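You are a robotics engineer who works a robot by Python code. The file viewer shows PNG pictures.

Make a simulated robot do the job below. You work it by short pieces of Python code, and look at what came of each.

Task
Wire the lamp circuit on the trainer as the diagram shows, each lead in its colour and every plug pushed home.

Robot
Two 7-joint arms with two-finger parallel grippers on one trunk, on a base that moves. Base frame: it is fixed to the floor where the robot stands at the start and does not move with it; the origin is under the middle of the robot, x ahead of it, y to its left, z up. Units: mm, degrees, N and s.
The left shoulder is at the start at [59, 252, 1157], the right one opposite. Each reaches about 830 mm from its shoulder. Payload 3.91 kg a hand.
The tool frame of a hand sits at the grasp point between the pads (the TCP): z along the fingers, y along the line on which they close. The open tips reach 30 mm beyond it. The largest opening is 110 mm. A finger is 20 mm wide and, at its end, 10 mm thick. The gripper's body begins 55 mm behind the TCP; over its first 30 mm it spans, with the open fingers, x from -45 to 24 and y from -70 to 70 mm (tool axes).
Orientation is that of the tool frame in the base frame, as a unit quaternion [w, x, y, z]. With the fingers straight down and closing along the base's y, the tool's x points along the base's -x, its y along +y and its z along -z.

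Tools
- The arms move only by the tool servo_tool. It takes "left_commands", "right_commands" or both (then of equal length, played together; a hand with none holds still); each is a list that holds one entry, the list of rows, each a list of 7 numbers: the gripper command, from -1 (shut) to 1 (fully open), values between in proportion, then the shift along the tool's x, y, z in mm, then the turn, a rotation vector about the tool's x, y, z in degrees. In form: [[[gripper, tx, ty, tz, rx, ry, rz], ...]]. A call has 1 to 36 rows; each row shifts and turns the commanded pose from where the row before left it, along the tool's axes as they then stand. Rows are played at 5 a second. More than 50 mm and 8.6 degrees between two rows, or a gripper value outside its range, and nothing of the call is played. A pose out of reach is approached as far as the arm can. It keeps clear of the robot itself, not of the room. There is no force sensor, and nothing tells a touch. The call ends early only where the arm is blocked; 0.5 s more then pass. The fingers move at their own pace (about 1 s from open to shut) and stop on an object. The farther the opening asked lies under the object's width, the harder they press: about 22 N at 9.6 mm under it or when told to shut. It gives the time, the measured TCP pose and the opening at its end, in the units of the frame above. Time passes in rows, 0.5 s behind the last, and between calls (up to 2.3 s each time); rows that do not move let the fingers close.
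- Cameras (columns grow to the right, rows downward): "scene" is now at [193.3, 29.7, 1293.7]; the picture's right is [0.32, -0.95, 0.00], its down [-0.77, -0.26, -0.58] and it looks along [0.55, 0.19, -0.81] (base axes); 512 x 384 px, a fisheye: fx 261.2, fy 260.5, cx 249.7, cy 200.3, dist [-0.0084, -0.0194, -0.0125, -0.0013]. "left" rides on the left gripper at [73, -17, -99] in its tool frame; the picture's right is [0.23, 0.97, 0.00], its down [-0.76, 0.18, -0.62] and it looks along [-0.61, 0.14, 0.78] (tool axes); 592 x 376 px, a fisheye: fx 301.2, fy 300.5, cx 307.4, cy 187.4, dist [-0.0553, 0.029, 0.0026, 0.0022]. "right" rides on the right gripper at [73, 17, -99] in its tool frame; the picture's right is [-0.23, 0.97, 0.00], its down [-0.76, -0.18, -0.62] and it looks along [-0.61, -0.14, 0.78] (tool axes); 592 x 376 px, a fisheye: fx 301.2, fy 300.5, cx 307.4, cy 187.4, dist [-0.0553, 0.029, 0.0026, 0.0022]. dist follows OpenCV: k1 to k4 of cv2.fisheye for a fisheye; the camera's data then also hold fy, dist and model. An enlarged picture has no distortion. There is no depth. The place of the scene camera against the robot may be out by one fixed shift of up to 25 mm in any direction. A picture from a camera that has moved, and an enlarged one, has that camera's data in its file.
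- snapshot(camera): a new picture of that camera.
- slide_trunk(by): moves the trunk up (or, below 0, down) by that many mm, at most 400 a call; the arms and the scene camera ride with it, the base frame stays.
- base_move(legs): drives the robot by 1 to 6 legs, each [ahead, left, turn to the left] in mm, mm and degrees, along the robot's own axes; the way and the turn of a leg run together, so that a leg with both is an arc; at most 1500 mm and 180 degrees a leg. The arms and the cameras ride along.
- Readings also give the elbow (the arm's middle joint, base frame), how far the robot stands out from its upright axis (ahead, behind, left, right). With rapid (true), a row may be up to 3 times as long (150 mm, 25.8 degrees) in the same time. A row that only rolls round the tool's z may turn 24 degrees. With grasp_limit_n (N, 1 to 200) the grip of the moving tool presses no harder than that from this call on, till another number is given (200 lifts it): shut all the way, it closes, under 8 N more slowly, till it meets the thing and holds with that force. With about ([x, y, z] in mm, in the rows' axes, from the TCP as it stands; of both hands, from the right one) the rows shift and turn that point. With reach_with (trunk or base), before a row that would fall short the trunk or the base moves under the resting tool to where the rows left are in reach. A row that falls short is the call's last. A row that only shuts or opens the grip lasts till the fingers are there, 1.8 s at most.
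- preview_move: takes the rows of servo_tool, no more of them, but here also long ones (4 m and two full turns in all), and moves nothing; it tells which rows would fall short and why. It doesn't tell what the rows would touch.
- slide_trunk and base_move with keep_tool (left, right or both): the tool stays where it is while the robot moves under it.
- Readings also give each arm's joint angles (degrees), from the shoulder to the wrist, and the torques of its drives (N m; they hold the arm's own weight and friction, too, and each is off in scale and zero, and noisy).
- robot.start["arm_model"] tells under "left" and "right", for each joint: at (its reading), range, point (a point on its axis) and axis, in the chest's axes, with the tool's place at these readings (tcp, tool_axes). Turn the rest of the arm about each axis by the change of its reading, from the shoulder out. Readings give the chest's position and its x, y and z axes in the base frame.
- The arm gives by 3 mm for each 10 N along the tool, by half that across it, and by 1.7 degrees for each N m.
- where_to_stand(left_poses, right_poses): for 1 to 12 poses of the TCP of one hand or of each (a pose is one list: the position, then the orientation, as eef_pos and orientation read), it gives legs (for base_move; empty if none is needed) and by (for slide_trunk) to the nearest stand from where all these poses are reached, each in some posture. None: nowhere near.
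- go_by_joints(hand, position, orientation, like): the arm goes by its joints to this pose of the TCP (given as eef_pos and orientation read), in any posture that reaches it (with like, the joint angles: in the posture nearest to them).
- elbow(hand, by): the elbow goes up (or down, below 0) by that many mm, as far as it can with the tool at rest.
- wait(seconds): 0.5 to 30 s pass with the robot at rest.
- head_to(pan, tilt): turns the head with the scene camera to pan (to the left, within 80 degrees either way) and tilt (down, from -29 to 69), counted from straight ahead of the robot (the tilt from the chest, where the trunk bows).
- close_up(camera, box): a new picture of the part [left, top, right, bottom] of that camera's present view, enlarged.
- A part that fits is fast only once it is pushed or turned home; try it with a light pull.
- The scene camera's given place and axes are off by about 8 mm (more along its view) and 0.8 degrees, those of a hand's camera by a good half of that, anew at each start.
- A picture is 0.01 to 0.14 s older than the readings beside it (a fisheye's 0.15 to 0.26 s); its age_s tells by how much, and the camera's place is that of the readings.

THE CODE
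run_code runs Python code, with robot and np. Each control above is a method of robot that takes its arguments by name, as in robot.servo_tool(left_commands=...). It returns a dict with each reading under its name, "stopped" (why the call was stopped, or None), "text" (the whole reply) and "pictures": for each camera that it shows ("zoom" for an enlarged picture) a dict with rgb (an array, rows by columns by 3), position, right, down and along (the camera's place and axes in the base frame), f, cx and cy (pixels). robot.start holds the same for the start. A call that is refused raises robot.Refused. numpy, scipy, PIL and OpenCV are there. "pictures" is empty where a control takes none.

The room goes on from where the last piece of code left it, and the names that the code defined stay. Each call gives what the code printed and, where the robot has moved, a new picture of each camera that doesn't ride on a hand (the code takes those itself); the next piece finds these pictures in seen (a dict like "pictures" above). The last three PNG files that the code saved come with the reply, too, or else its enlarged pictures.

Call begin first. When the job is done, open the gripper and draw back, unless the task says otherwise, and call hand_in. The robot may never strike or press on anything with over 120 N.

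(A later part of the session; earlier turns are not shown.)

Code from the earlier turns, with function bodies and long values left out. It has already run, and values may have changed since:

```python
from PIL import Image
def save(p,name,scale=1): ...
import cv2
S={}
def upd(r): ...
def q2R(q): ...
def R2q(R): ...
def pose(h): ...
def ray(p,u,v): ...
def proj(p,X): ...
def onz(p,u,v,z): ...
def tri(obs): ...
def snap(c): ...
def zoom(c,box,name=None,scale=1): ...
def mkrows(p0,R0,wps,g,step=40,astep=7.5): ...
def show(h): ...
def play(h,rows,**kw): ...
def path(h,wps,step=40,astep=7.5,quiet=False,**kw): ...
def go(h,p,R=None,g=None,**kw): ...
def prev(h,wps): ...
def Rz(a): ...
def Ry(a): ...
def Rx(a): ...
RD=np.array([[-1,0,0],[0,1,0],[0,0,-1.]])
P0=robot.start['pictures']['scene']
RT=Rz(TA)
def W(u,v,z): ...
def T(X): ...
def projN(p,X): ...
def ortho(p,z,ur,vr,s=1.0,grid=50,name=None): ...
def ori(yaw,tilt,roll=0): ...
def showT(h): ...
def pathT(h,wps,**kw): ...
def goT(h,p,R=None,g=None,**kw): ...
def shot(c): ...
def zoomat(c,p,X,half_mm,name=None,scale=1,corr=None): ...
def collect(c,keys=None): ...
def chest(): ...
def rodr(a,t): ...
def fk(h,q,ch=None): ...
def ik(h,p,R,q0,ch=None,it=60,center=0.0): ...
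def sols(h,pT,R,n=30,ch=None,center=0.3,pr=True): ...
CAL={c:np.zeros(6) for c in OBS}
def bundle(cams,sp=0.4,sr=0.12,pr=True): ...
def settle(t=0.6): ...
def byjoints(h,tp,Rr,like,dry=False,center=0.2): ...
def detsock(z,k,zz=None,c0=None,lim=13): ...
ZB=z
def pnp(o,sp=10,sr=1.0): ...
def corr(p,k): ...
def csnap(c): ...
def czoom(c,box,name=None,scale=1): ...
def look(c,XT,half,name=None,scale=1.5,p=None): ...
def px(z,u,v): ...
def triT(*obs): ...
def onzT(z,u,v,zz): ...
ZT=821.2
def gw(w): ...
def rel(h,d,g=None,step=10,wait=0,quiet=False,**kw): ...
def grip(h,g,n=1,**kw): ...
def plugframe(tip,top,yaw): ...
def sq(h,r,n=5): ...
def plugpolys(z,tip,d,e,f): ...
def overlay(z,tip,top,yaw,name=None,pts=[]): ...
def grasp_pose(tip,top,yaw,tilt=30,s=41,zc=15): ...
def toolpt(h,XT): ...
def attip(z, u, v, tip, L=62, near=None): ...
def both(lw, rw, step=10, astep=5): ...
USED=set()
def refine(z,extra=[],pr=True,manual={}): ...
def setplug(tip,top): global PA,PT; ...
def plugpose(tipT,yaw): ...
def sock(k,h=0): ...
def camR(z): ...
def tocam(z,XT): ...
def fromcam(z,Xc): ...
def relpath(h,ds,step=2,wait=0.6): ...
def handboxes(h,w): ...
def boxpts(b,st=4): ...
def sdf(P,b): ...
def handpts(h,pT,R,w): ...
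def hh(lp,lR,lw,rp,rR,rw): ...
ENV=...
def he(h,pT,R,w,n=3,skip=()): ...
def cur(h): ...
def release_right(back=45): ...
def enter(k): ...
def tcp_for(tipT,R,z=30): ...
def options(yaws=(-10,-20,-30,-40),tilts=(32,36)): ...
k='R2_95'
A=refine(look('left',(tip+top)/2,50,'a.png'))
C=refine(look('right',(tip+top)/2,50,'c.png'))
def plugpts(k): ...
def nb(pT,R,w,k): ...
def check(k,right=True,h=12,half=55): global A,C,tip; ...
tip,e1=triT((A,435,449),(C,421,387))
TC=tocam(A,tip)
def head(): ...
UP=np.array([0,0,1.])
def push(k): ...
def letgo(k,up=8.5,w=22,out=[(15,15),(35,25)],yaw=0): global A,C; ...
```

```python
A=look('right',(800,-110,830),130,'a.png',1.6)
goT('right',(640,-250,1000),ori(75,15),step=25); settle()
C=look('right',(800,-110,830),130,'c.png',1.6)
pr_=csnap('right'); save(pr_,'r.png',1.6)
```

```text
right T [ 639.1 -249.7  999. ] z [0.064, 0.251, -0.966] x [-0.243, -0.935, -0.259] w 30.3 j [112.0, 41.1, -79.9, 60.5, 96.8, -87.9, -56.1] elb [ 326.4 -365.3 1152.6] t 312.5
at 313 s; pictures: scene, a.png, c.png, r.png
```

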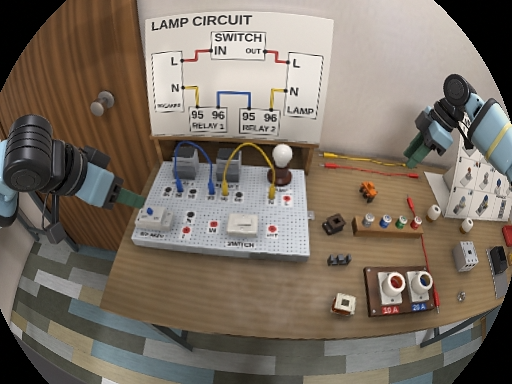

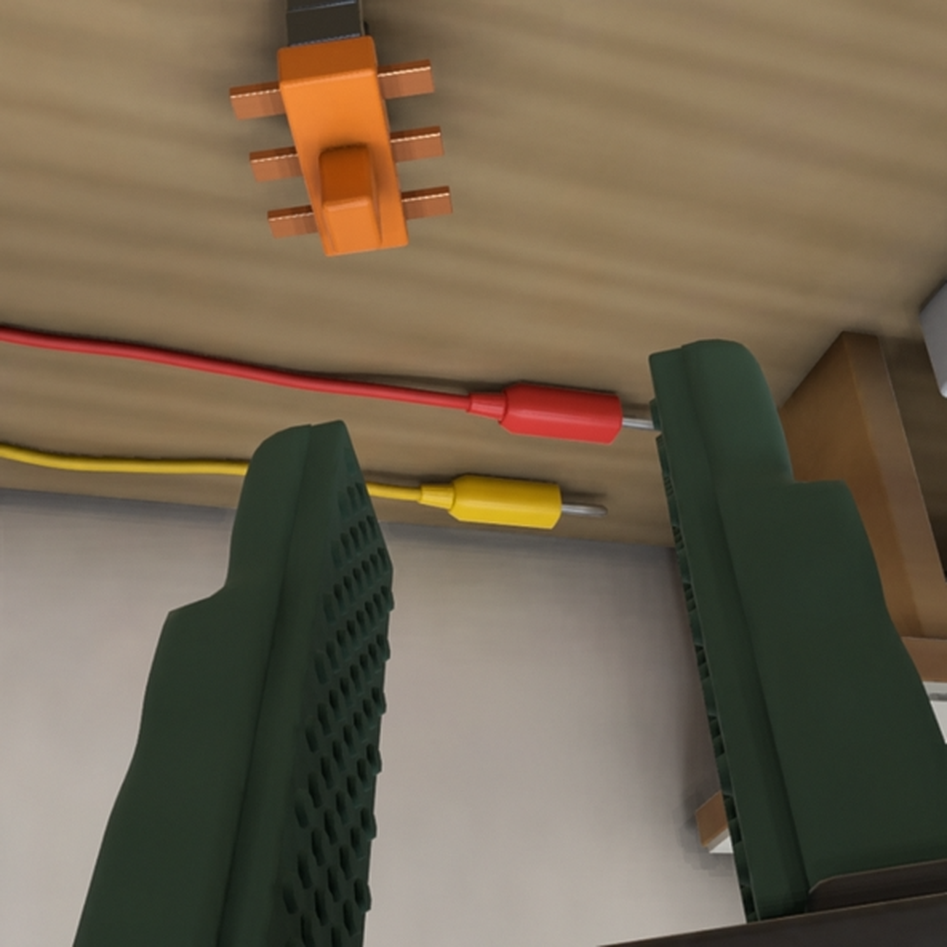

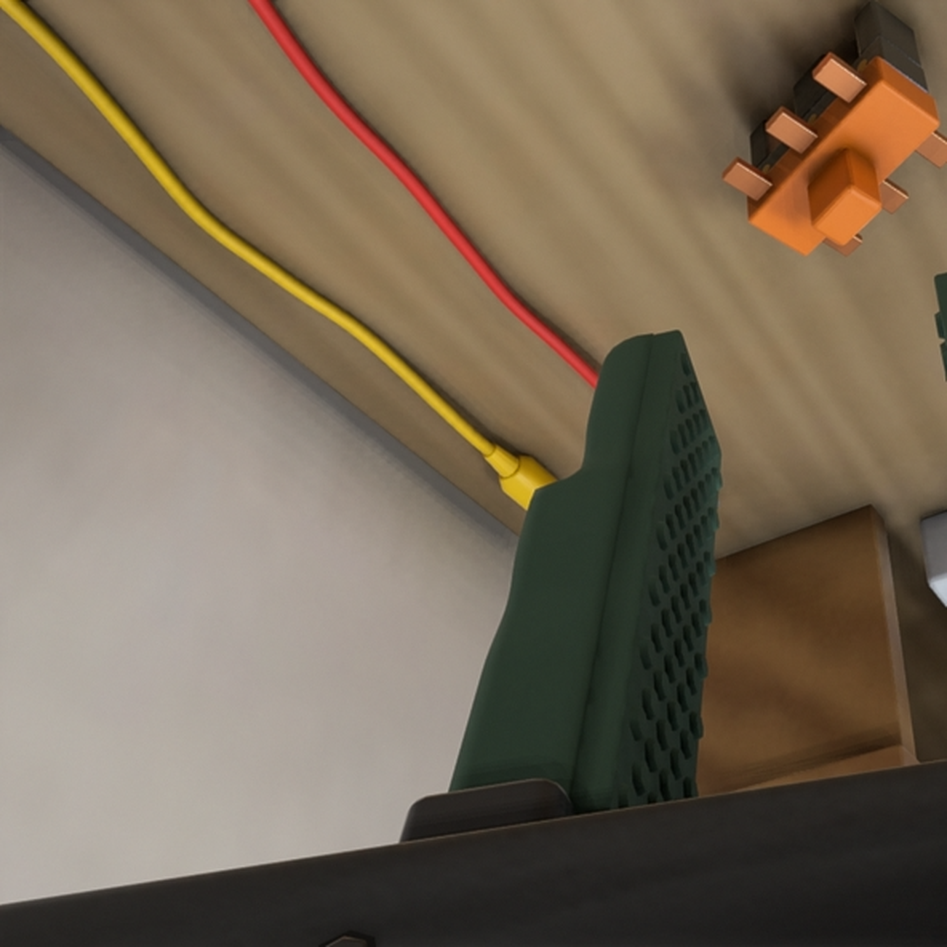

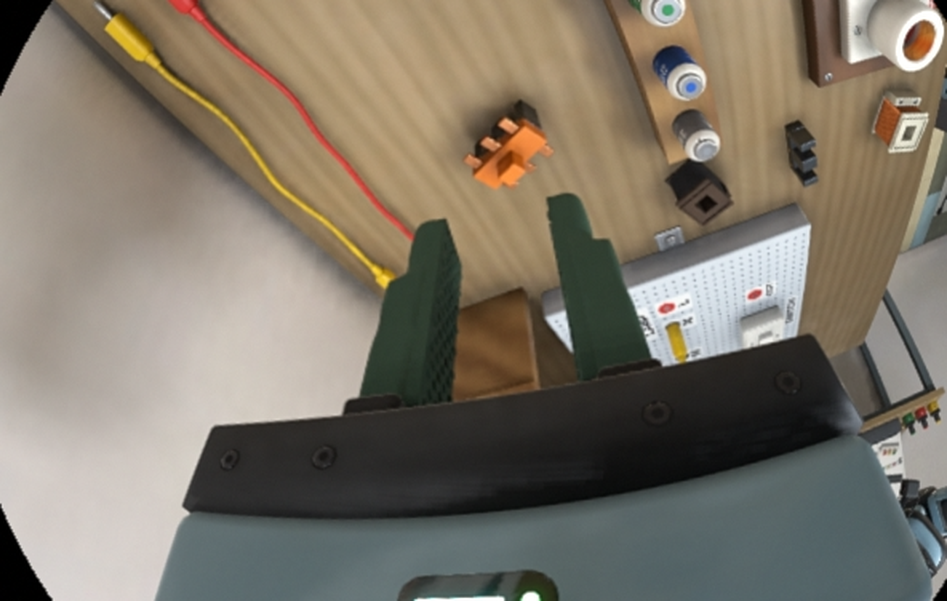

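```python
print('yellow left relief',triT((A,420,494),(C,494,452)),'tip',onzT(A,608,511,827.2))
print('edge',onzT(A,450,529,ZT),onzT(C,250,325,ZT),onzT(C,10,140,ZT), 'diagram corner',onzT(A,703,850,930))
def lean(t,yaw=90): return RT@Ry(-t)@Rz(yaw)@RD
poses=[(tcp_for((755,-320,823),lean(8)),lean(8)),(tcp_for((804,-405,825),lean(30)),lean(30)),(tcp_for((804,-72,825),lean(30)),lean(30)),(np.array([740,-250,1130.]),lean(15))]
r=robot.where_to_stand(right_poses=[W(*p).tolist()+R2q(R) for p,R in poses]); print(r['text'])
print(ik('left',W(480,400,1020),ori(-135,10),S['left_joint angles'])[:3])
goT('left',(480,400,1020),ori(-135,10),step=25); settle()
pl=csnap('left'); Image.fromarray(pl['rgb'][::-1,::-1]).resize((1184,752),Image.LANCZOS).save('l.png')
```

```text
yellow left relief (array([ 801.4, -127.5,  827.7]), [0.8, 0.8]) tip [802.8 -64.8 827.2]
edge [ 830.2 -108.4  821.2] [ 828.4 -200.4  821.2] [ 829.8 -270.6  821.2] diagram corner [830.2 -36.9 930. ]
legs: [[225.0, -75.0, 0.0]]
by: 0.0
(array([ 106.2,   58. ,  -70.5,  100.4,   98. , -103.3,  -91.2]), np.float64(7.377915180515177e-07), np.float64(11.660215771126104))
left T [ 480.1  399.7 1020.1] z [-0.13, -0.129, -0.983] x [0.695, 0.695, -0.183] w 59.8 j [105.6, 57.8, -69.9, 100.1, 98.1, -103.7, -91.4] elb [ 259.3  598.2 1139.1] t 316.6
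at 317 s; pictures: scene, l.png
```

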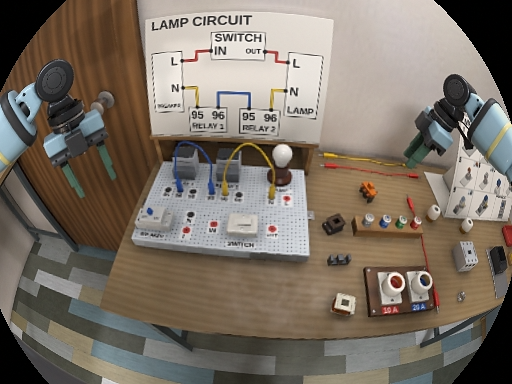

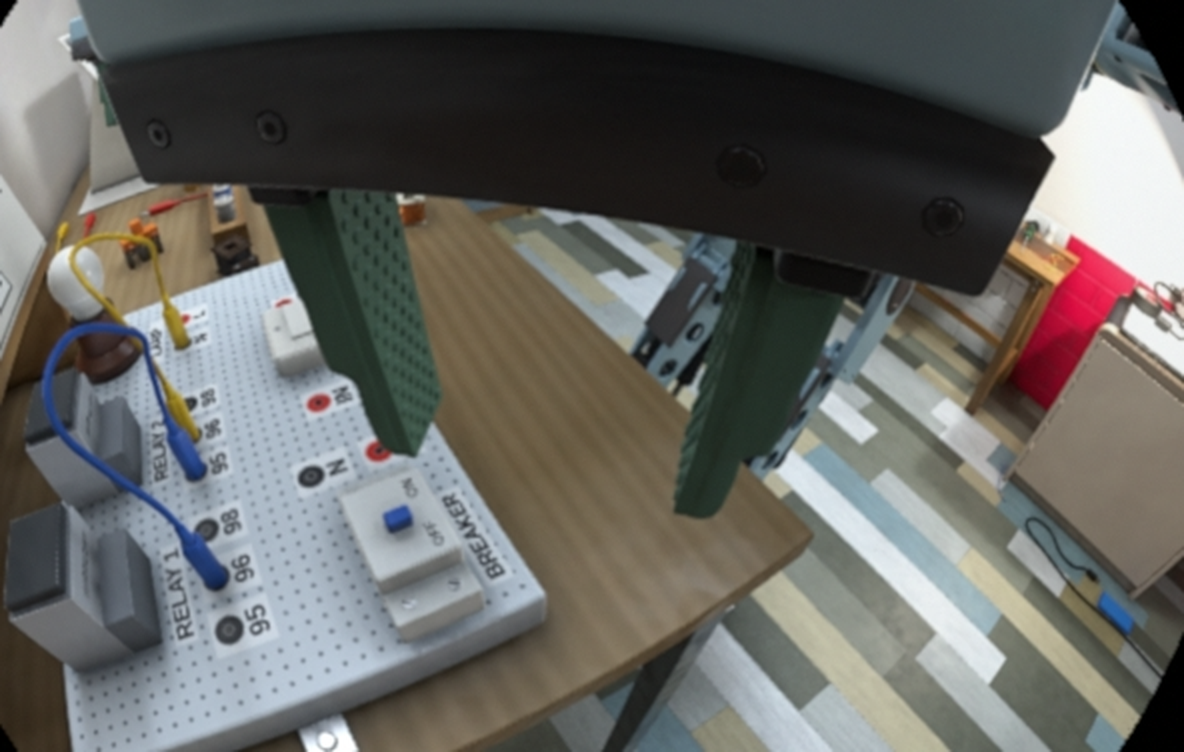

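```python
print(ik('left',W(450,380,1010),ori(-125,40),S['left_joint angles'])[:3])
goT('left',(450,380,1010),ori(-125,40),gw(105),step=25); settle()
pl=csnap('left')
im=np.array(Image.fromarray(pl['rgb']).resize((1184,752),Image.LANCZOS))
for u in(0,100,200,290):
    uv=projN(pl,np.array([W(u,80,z) for z in np.arange(200,1200,20)])); cv2.polylines(im,[np.int32(uv*2)],False,(255,255,0),1)
for z in(400,600,821,1000):
    uv=projN(pl,np.array([W(u,80,z) for u in np.arange(-200,300,20)])); cv2.polylines(im,[np.int32(uv*2)],False,(0,255,255),1)
Image.fromarray(im[::-1,::-1]).save('l.png')
```

```text
(array([ 97. ,  60.4, -66.3,  93.1, 122.3, -99.6, -88. ]), np.float64(4.952368070613123e-06), np.float64(15.415868213144066))
left T [ 448.9  381.2 1010.3] z [-0.364, -0.524, -0.77] x [0.437, 0.634, -0.638] w 105.2 j [96.3, 60.4, -65.4, 93.4, 121.8, -99.7, -87.4] elb [ 243.   607.2 1110.8] t 318.6
at 319 s; pictures: scene, l.png
```

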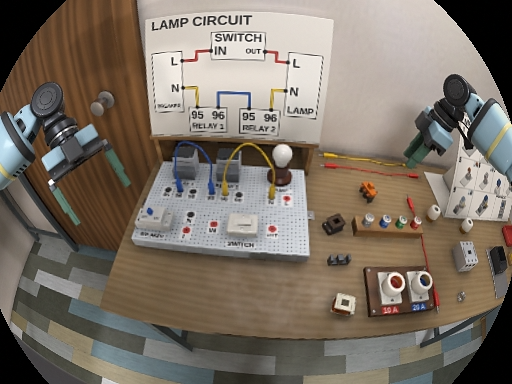

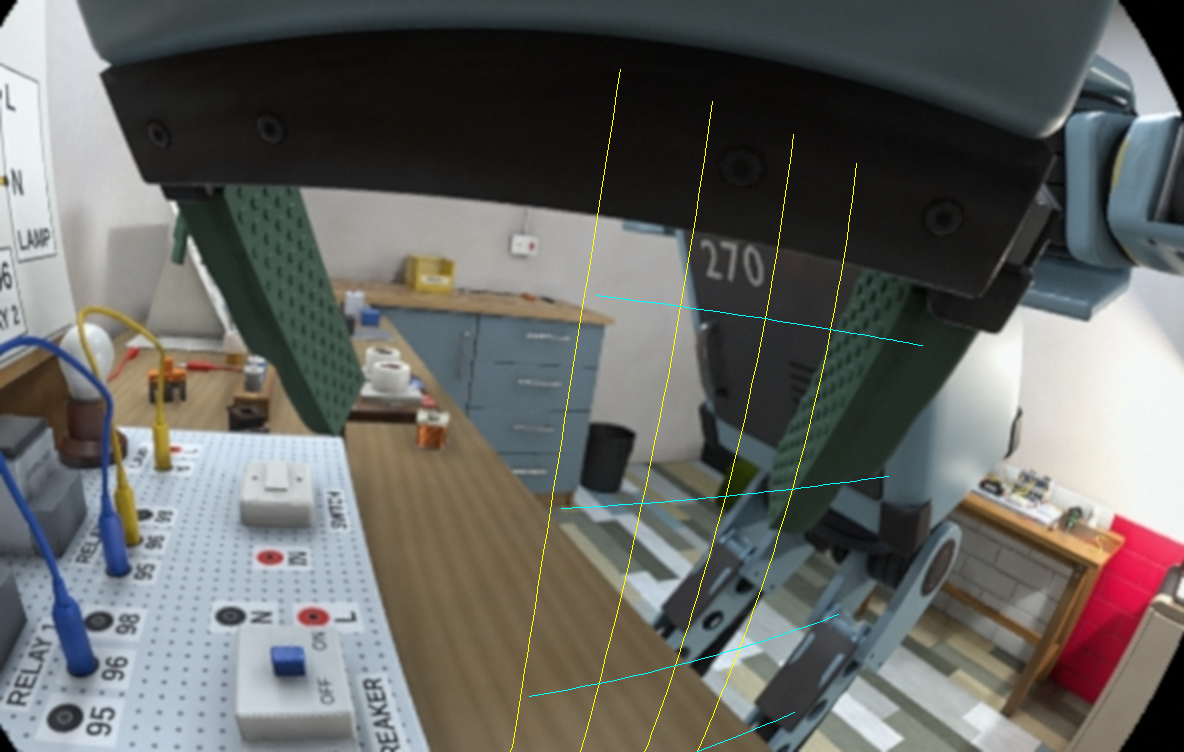

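```python
pathT('left',[((450,400,1060),ori(-70,25),gw(40)),((420,430,1080),ori(-25,25))],step=25)
goT('right',(520,-150,1050),ori(75,10),gw(22),step=25)
r=upd(robot.base_move(legs=[[115,-130,0]])); print(r['stopped'],S['robot x, y, heading'],T(list(S['robot x, y, heading'][:2])+[0])); showT('left'); showT('right')
ENV['wall']=[(830,900),(-1000,1000),(0,2000)]
Rb=lean(8); tp=tcp_for((754,-320,822.5),Rb)
print(he('right',tp,Rb,18,4),ik('right',W(*tp),Rb,S['right_joint angles'])[:3])
```

```text
left T [ 421.7  428.5 1078.9] z [0.384, -0.185, -0.905] x [-0.819, 0.384, -0.426] w 39.4 j [105.0, 83.2, -61.0, 128.8, 92.7, -82.2, 21.1] elb [ 127.   661.5 1162.2] t 322.7
right T [ 520.3 -151.4 1051. ] z [0.042, 0.164, -0.986] x [-0.256, -0.952, -0.169] w 22.2 j [119.0, 48.0, -82.9, 99.0, 98.7, -90.9, -23.0] elb [ 300.9 -398.4 1183.8] t 324.5
None [126.9, 0.0, 21.3] [118.1 -46.5   0. ]
left T [ 536.1  300.4 1078.6] z [0.38, -0.188, -0.905] x [-0.819, 0.387, -0.424] w 39.4 j [107.0, 83.3, -63.5, 128.7, 92.7, -81.8, 20.9] elb [ 241.6  529.  1165.9] t 326.8
right T [ 635.1 -280.1 1049.9] z [0.04, 0.165, -0.986] x [-0.257, -0.952, -0.17] w 22.2 j [119.0, 48.0, -82.9, 98.9, 98.8, -90.9, -23.2] elb [ 417.3 -529.3 1183.4] t 326.8
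[(-1.3, 'tip', 'table'), (12.0, 'cam', 'poster'), (18.5, 'body', 'wall'), (64.5, 'body', 'cap1')] (array([103.2,  34.5, -91.6,  68. ,  79.6, -72.5, -54.8]), np.float64(0.0009233524358189572), np.float64(42.51143256246736))
at 327 s; pictures: scene
```

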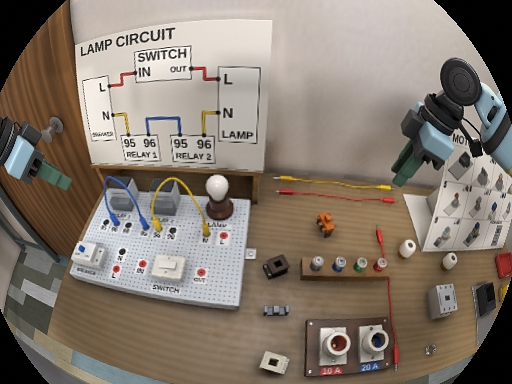

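```python
def onv(p,u,v,vv):
    o,d=ray(p,u,v); o=T(o); d=T(d); return o+d*(vv-o[1])/d[1]
P0c=corr(P0,CAL['scene'])
print('poster top-left',onv(P0c,398,66,-444),'bottom-left',onv(P0c,389,176,-444))
def armclear(h,tp,R,q0=None):
    q,e,m,pts=ik(h,W(*tp),R,q0 or S[h+'_joint angles']); el=T(pts[3]); wr=T(pts[5])
    P=np.array([el+(wr-el)*a for a in np.linspace(0,1,20)])
    return q,el,wr,sorted((round(float(sdf(P,np.array(b,float)).min())),n) for n,b in ENV.items())[:3]
print(armclear('right',tp,Rb))
Bz=look('scene',(700,-450,950),200,'b.png',1.5)
```

```text
poster top-left [ 745.4 -444.  1085.5] bottom-left [ 596.4 -444.   826.8]
(array([103.2,  34.5, -91.6,  68. ,  79.6, -72.5, -54.8]), array([ 457.3, -464.1, 1101.6]), array([ 723.3, -320. , 1040.4]), [(47, 'poster'), (107, 'wall'), (188, 'cap1')])
at 327 s; pictures: b.png
```

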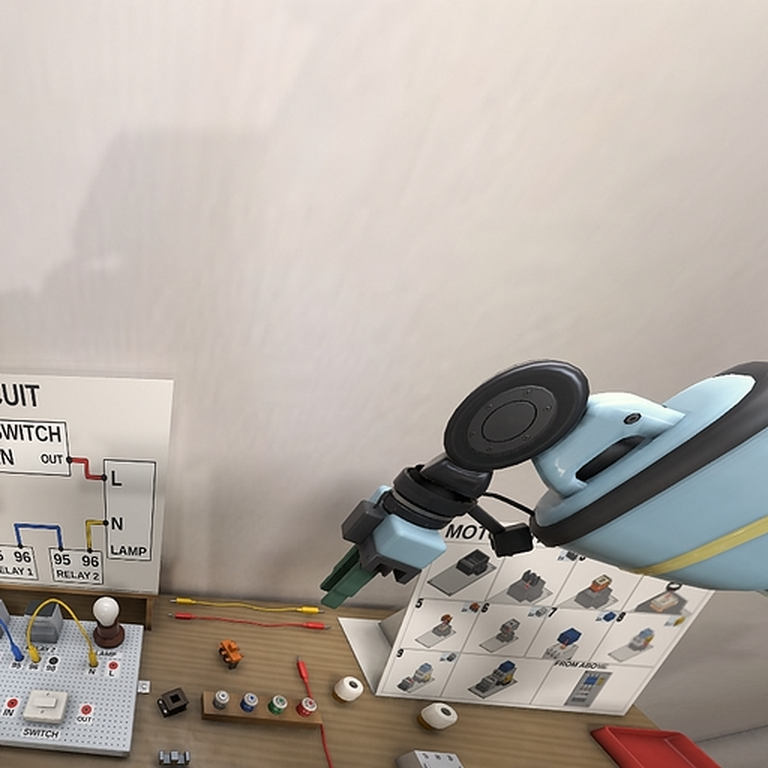

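```python
ENV['poster']=[(600,800),(-800,-442),(821,1085)]
Rb=RT@Ry(-5)@Rz(90)@Ry(5)@RD
tp=tcp_for((753,-320,822.6),Rb); print(T(Rb[:,2]),he('right',tp,Rb,18,4))
pathT('right',[((700,-300,960),Rb,gw(17)),(tp+[-4,0,50],Rb)],step=15); settle()
A=look('right',(754,-335,825),50,'a.png'); ortho(A,824,(725,785),(-380,-280),8,grid=10,name='o.png');
```

```text
[ 0.1 -0.1 -1. ] [(-1.1, 'tip', 'table'), (14.5, 'body', 'wall'), (24.6, 'cam', 'poster'), (71.4, 'body', 'cap1')]
right T [ 746.7 -316.9  901.1] z [0.087, -0.086, -0.993] x [-0.01, -0.996, 0.085] w 17.3 j [108.5, 32.7, -92.1, 68.5, 80.3, -82.0, -52.9] elb [ 466.8 -454.3 1126.8] t 330.0
at 331 s; pictures: scene, a.png, o.png
```

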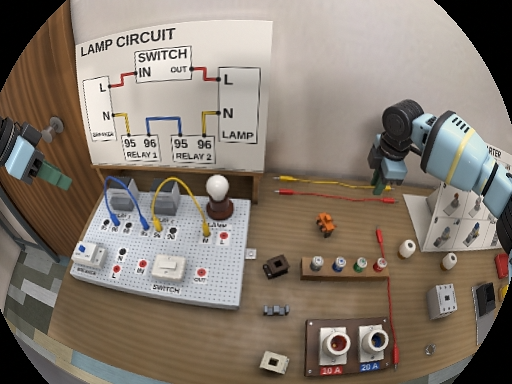

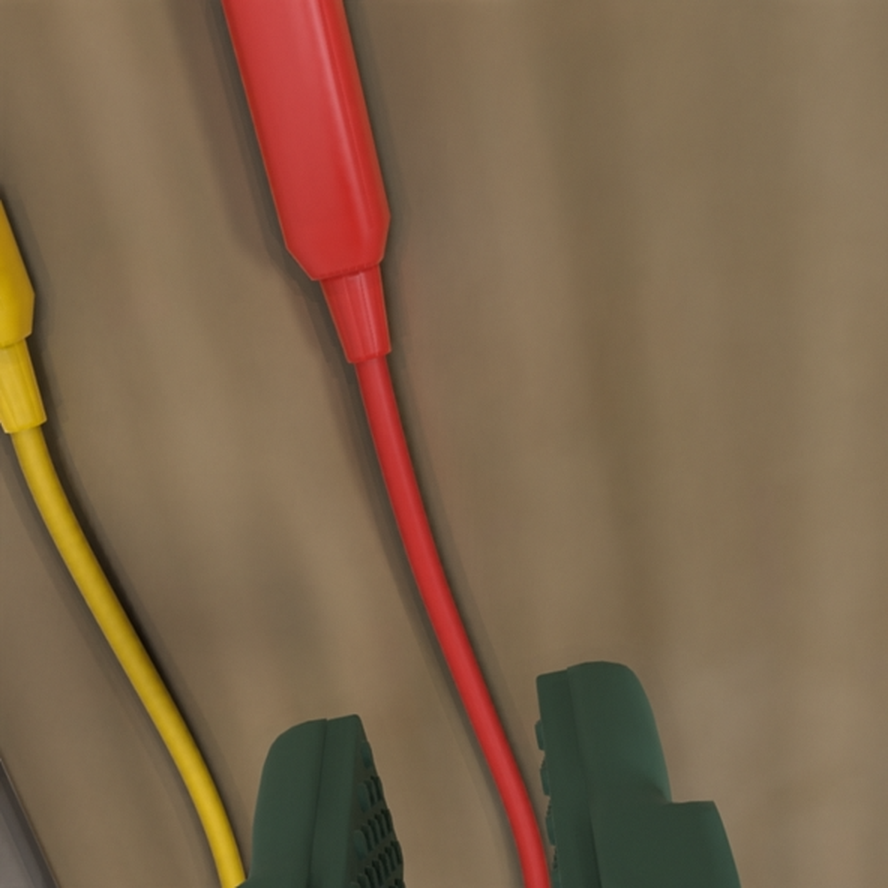

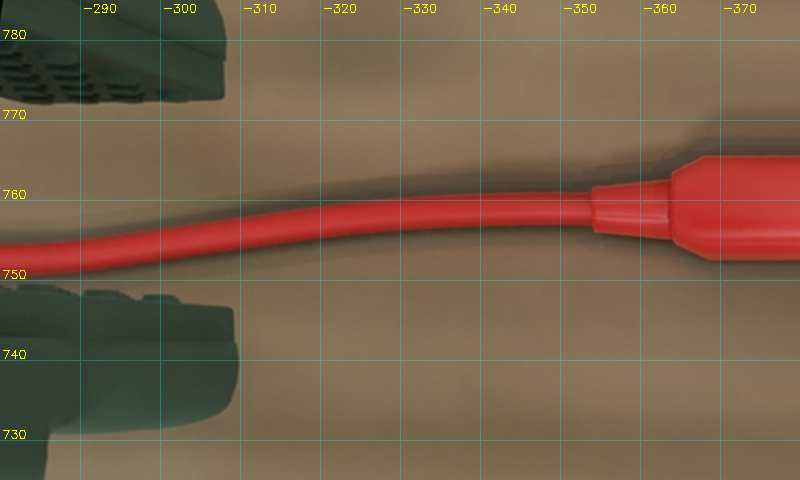

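```python
tp=tcp_for((756.8,-324,822.6),Rb); print(he('right',tp,Rb,17,3))
goT('right',tp+[0,0,12],Rb,step=12); settle()
goT('right',tp,Rb,step=4); settle(); print(S['right_joint torques'])
A=look('right',(757,-332,825),35,'a.png')
grip('right',-1,3)
relpath('right',[(-1,3,25),(-6,10,40)],step=6)
C=look('right',(750,-335,880),60,'c.png')
```

```text
[(-1.1, 'tip', 'table'), (10.7, 'body', 'wall'), (20.6, 'cam', 'poster')]
right T [ 753.7 -321.5  864.3] z [0.083, -0.091, -0.992] x [-0.007, -0.996, 0.09] w 17.3 j [105.0, 30.6, -92.3, 63.3, 78.8, -78.9, -55.4] elb [ 468.3 -443.9 1110.7] t 331.9
right T [ 755.9 -322.9  852.7] z [0.083, -0.091, -0.992] x [-0.007, -0.996, 0.09] w 17.3 j [105.7, 30.1, -94.7, 62.5, 80.1, -77.0, -55.4] elb [ 470.3 -443.7 1105.2] t 333.4
[21.42, 1.92, 4.84, 0.95, -0.26, 0.1, -0.24]
width 3.4
right T [ 748.9 -309.1  918.4] z [0.09, -0.091, -0.992] x [-0.007, -0.996, 0.09] w 3.4 j [110.8, 32.3, -92.0, 69.5, 80.9, -83.9, -51.8] elb [ 470.5 -452.7 1133.1] t 338.4
at 339 s; pictures: scene, a.png, c.png
```

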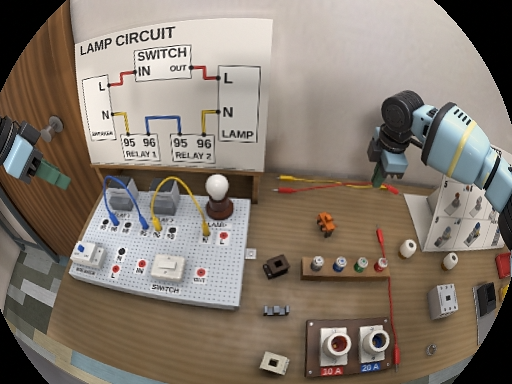

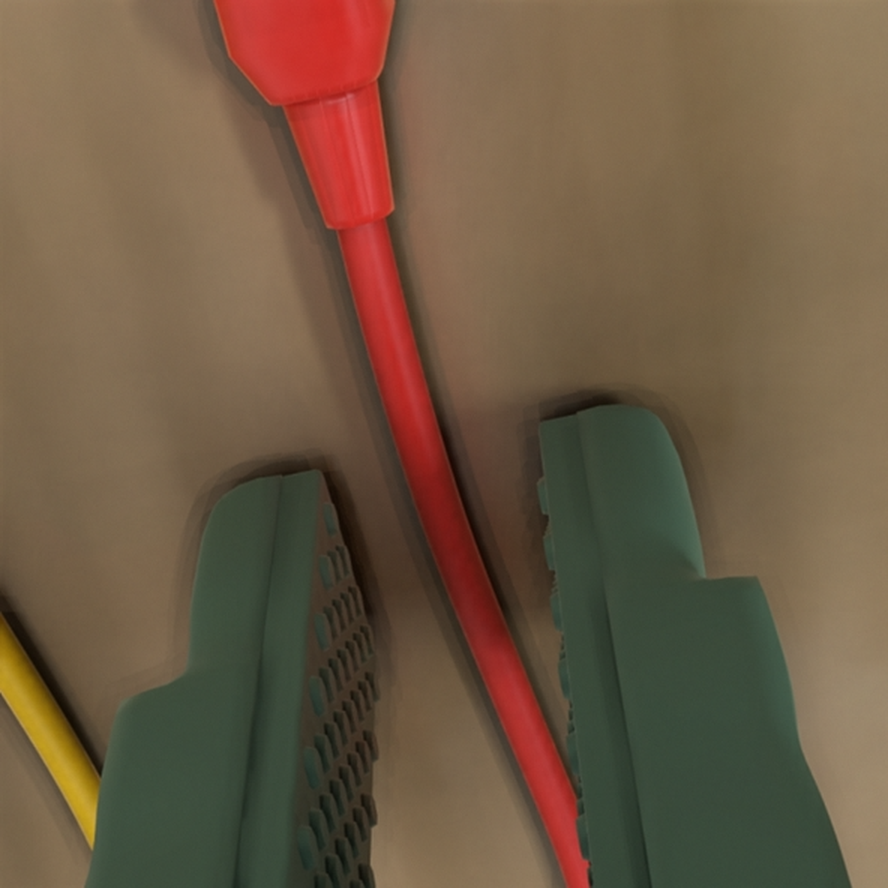

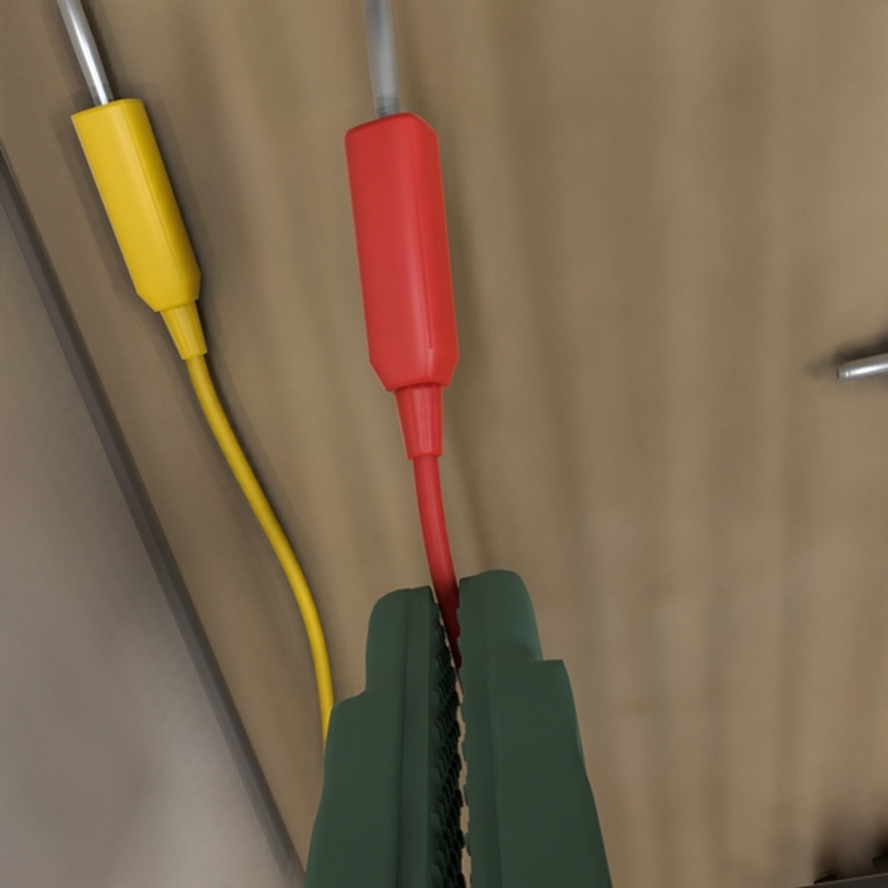

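```python
p,R=pose('right'); tp=T(p+R[:,2]*28)
C=look('right',tp,18,'c.png'); B=look('scene',tp,40,'b.png')
```

```text
at 342 s; pictures: c.png, b.png
```

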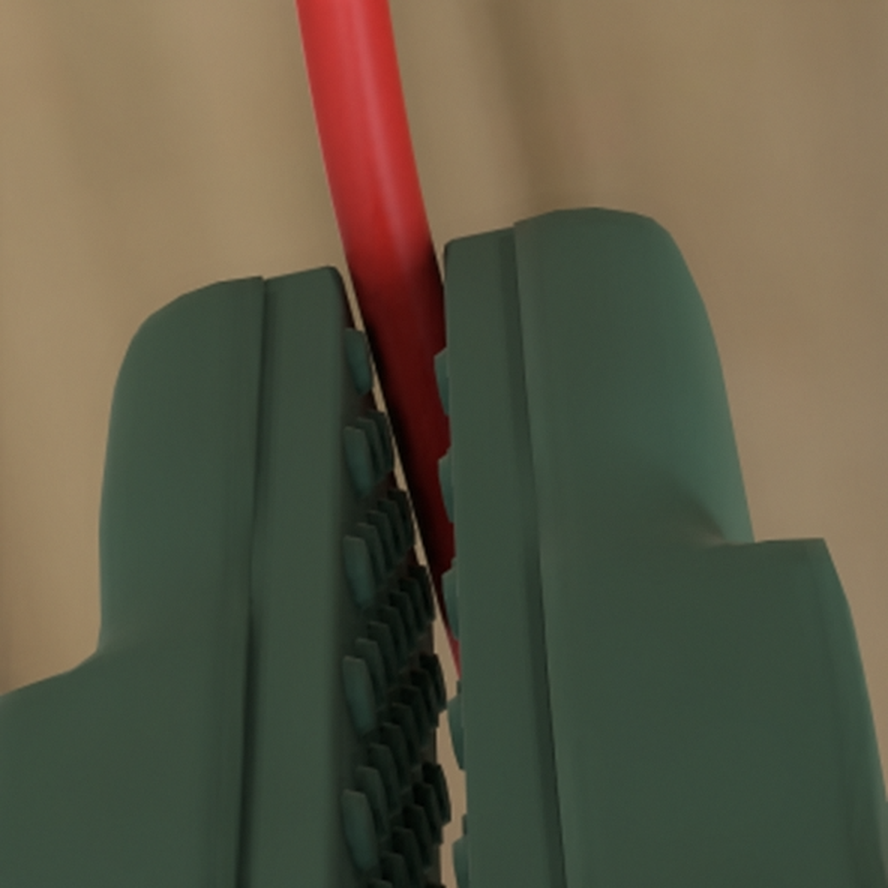

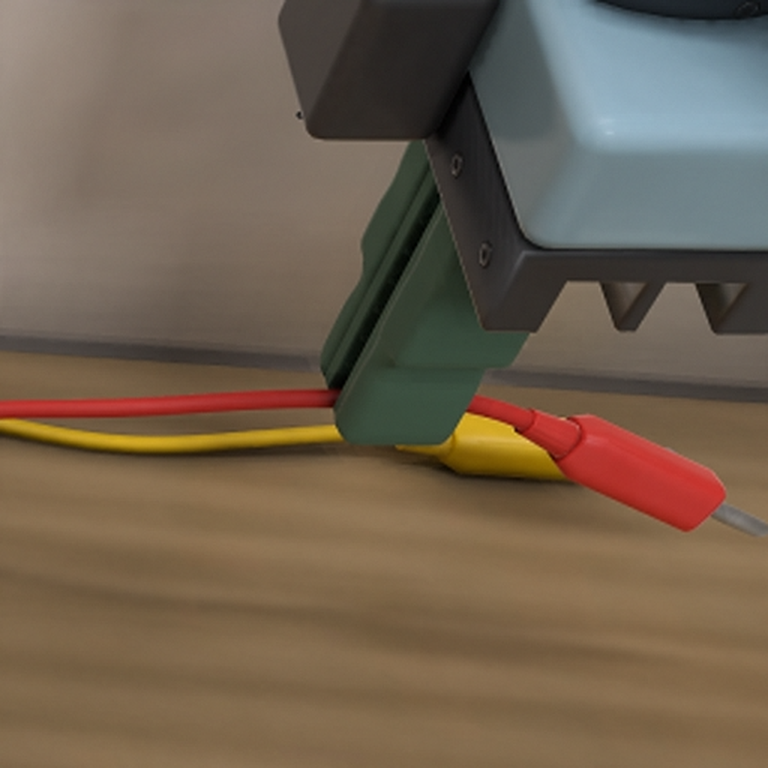

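```python
Rv=ori(90,0)
goT('right',(742,-312,875),Rv,step=6,astep=2); settle()
goT('right',(742,-313,853),Rv,step=4); settle()
grip('right',gw(14),2); settle()
rel('right',(0,0,-2.2),wait=0.6); print(S['right_joint torques'])
A=look('right',(742,-320,825),35,'a.png')
grip('right',-1,3)
relpath('right',[(0,3,25),(0,10,40)],step=6)
p,R=pose('right'); tp=T(p+R[:,2]*28); C=look('right',tp,18,'c.png'); B=look('scene',tp,40,'b.png')
```

```text
right T [ 740.7 -311.5  873.9] z [-0.006, 0.005, -1.0] x [-0.001, -1.0, -0.005] w 3.4 j [106.0, 31.3, -91.3, 62.9, 86.4, -81.6, -58.0] elb [ 466.9 -446.2 1111. ] t 345.4
right T [ 741.1 -312.9  854. ] z [0.0, 0.0, -1.0] x [0.002, -1.0, 0.0] w 3.4 j [104.1, 30.6, -91.4, 61.4, 85.2, -79.6, -58.8] elb [ 467.4 -441.6 1100.5] t 347.6
width 14.1
right T [ 742.8 -311.8  852.2] z [0.002, 0.001, -1.0] x [0.005, -1.0, -0.001] w 14.1 j [103.9, 30.5, -91.4, 61.3, 85.1, -79.5, -58.9] elb [ 469.5 -444.5 1099.8] t 350.7
[21.5, 1.68, 4.75, 1.22, -0.14, 0.07, -0.23]
width 2.7
right T [ 742.6 -301.   917.1] z [0.002, 0.001, -1.0] x [0.005, -1.0, -0.001] w 2.7 j [109.3, 31.1, -90.2, 64.9, 87.1, -85.4, -56.3] elb [ 469.8 -448.3 1130.1] t 355.1
at 355 s; pictures: scene, a.png, c.png, b.png
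```

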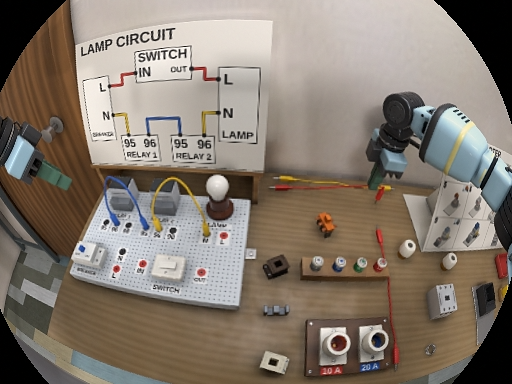

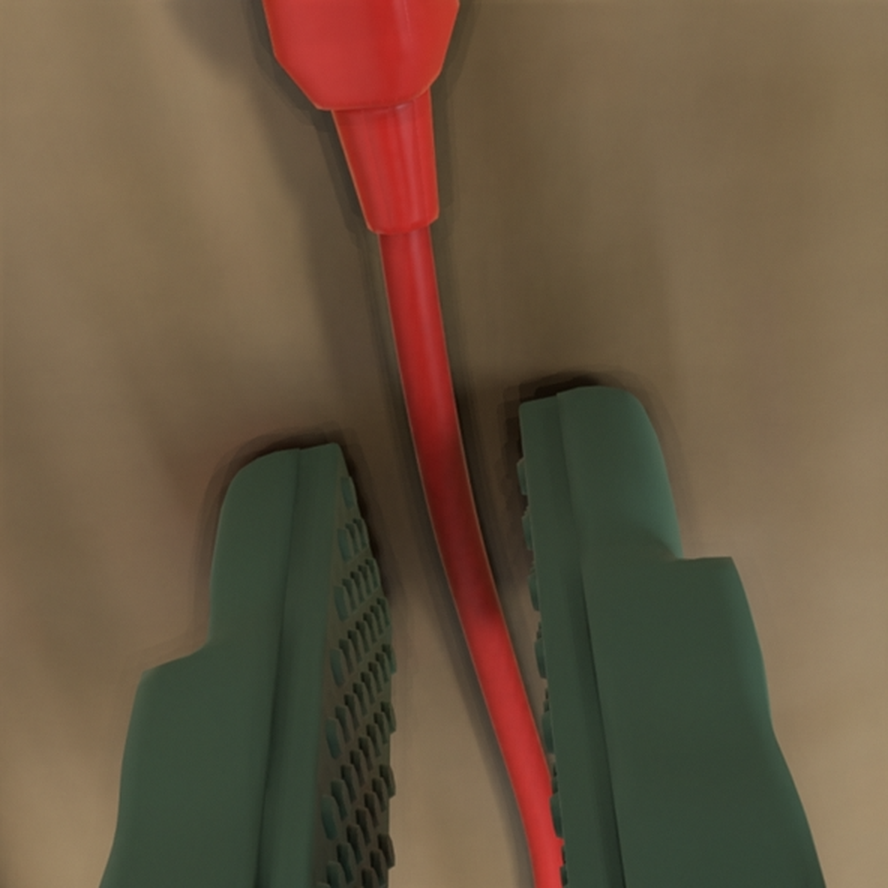

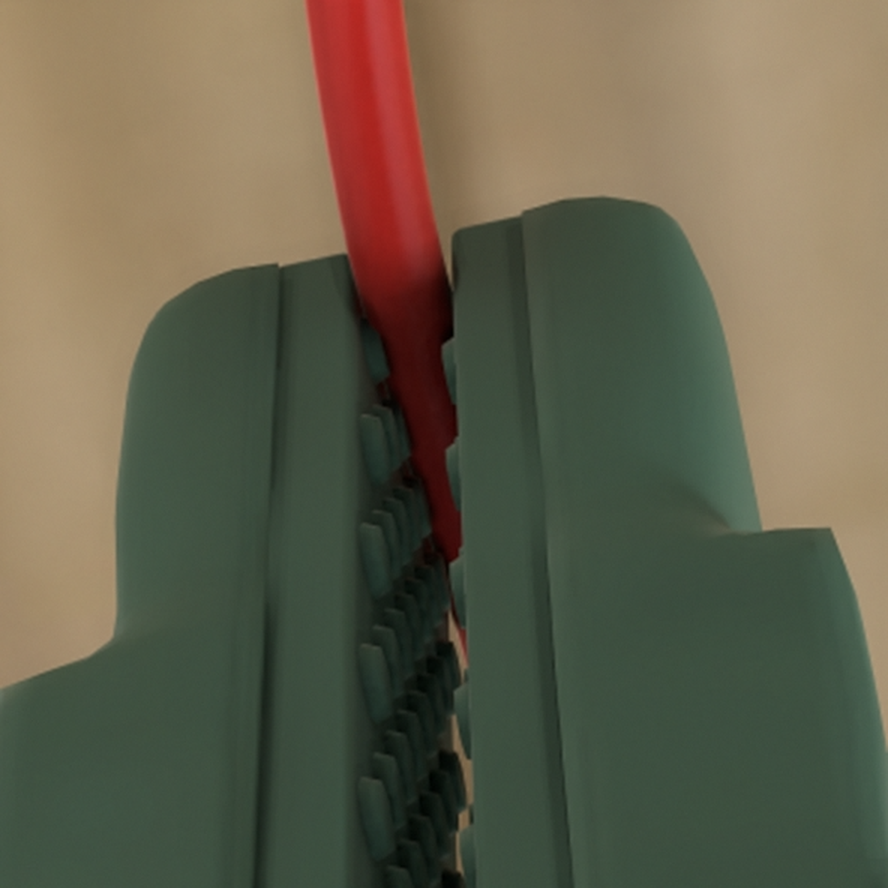

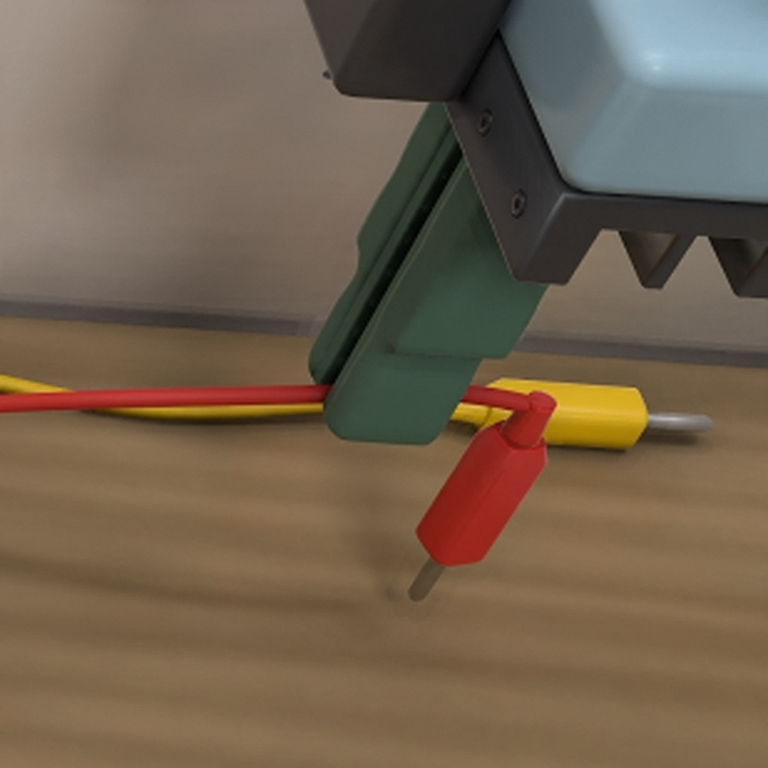

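```python
settle(1)
C=look('right',tp+[0,-28,-10],40,'c.png'); B=look('scene',tp+[0,-25,-15],30,'b.png'); B2=look('scene',(750,-200,850),170,'a.png',2)
```

```text
at 356 s; pictures: scene, c.png, b.png, a.png
```

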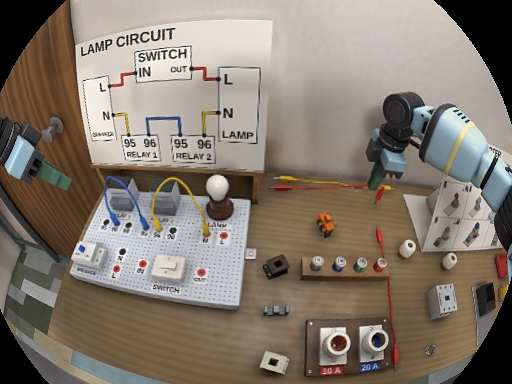

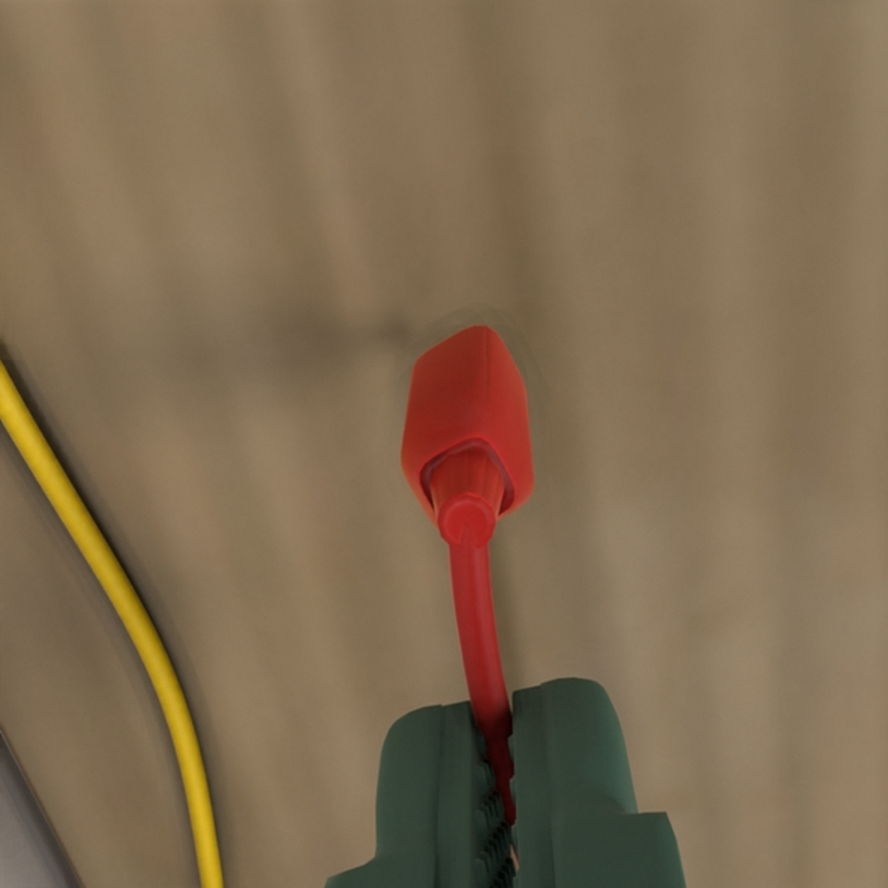

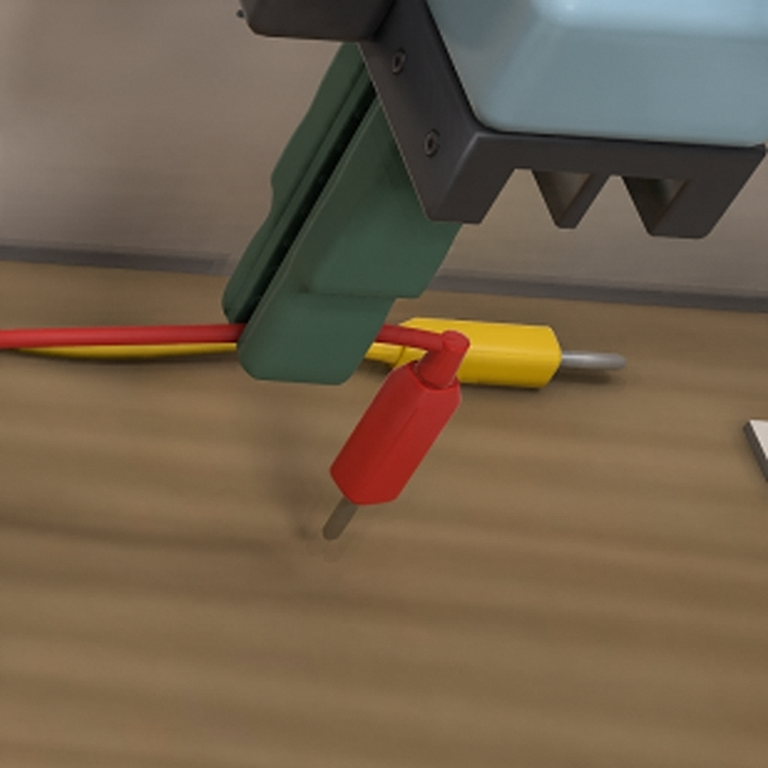

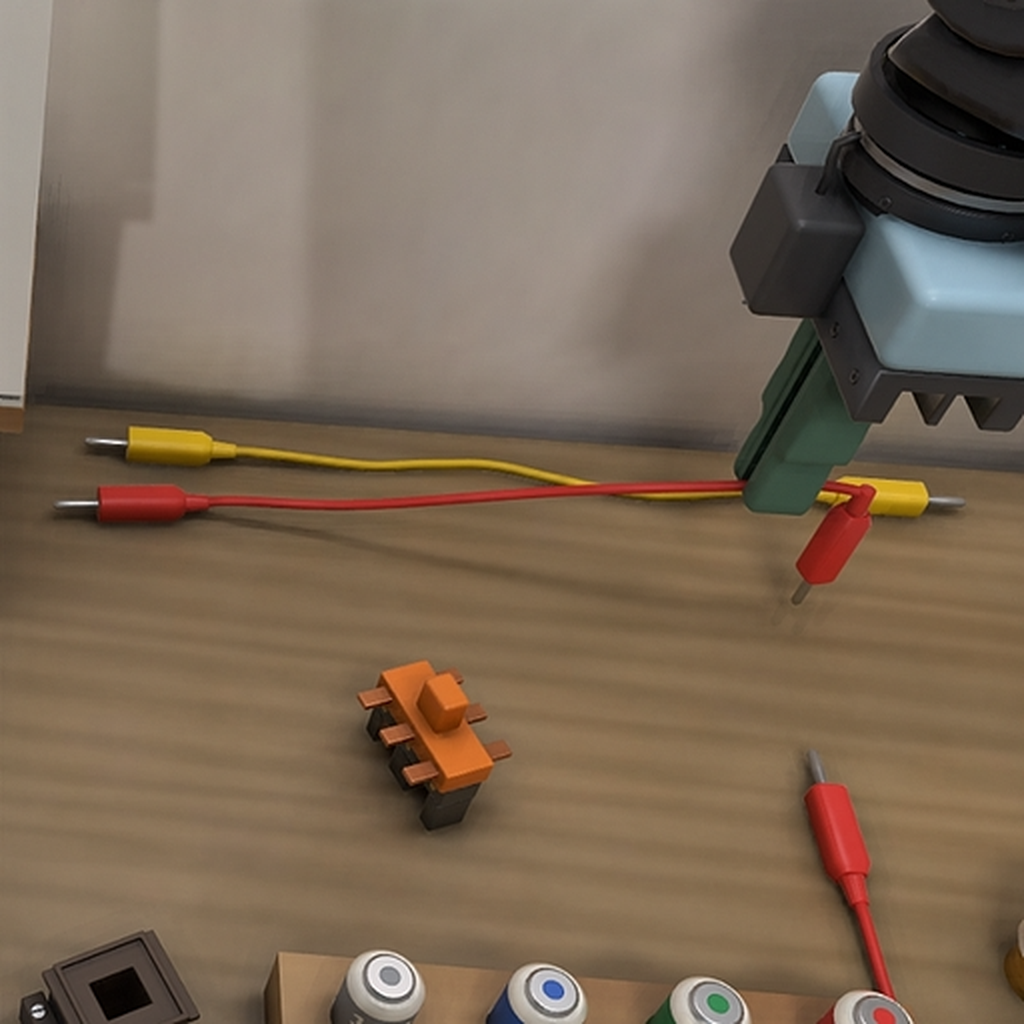

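```python
relpath('right',[(0,-32,0)],step=6)
relpath('right',[(0,0,-6),(0,10,-8),(0,10,-15),(0,3,-20),(0,-2,-14)],step=4)
A=look('right',(742,-335,825),45,'a.png'); B=look('scene',(742,-335,830),50,'b.png')
```

```text
right T [ 742.3 -333.6  917.3] z [0.002, 0.001, -1.0] x [0.005, -1.0, -0.001] w 2.7 j [108.9, 34.0, -89.5, 64.5, 86.9, -85.6, -59.7] elb [ 464.4 -464.2 1132.5] t 358.3
right T [ 743.5 -310.8  853.3] z [0.002, 0.001, -1.0] x [0.005, -1.0, -0.001] w 2.7 j [103.5, 30.1, -91.3, 60.8, 85.0, -79.5, -59.0] elb [ 469.3 -443.  1100.8] t 363.6
at 364 s; pictures: scene, a.png, b.png
```

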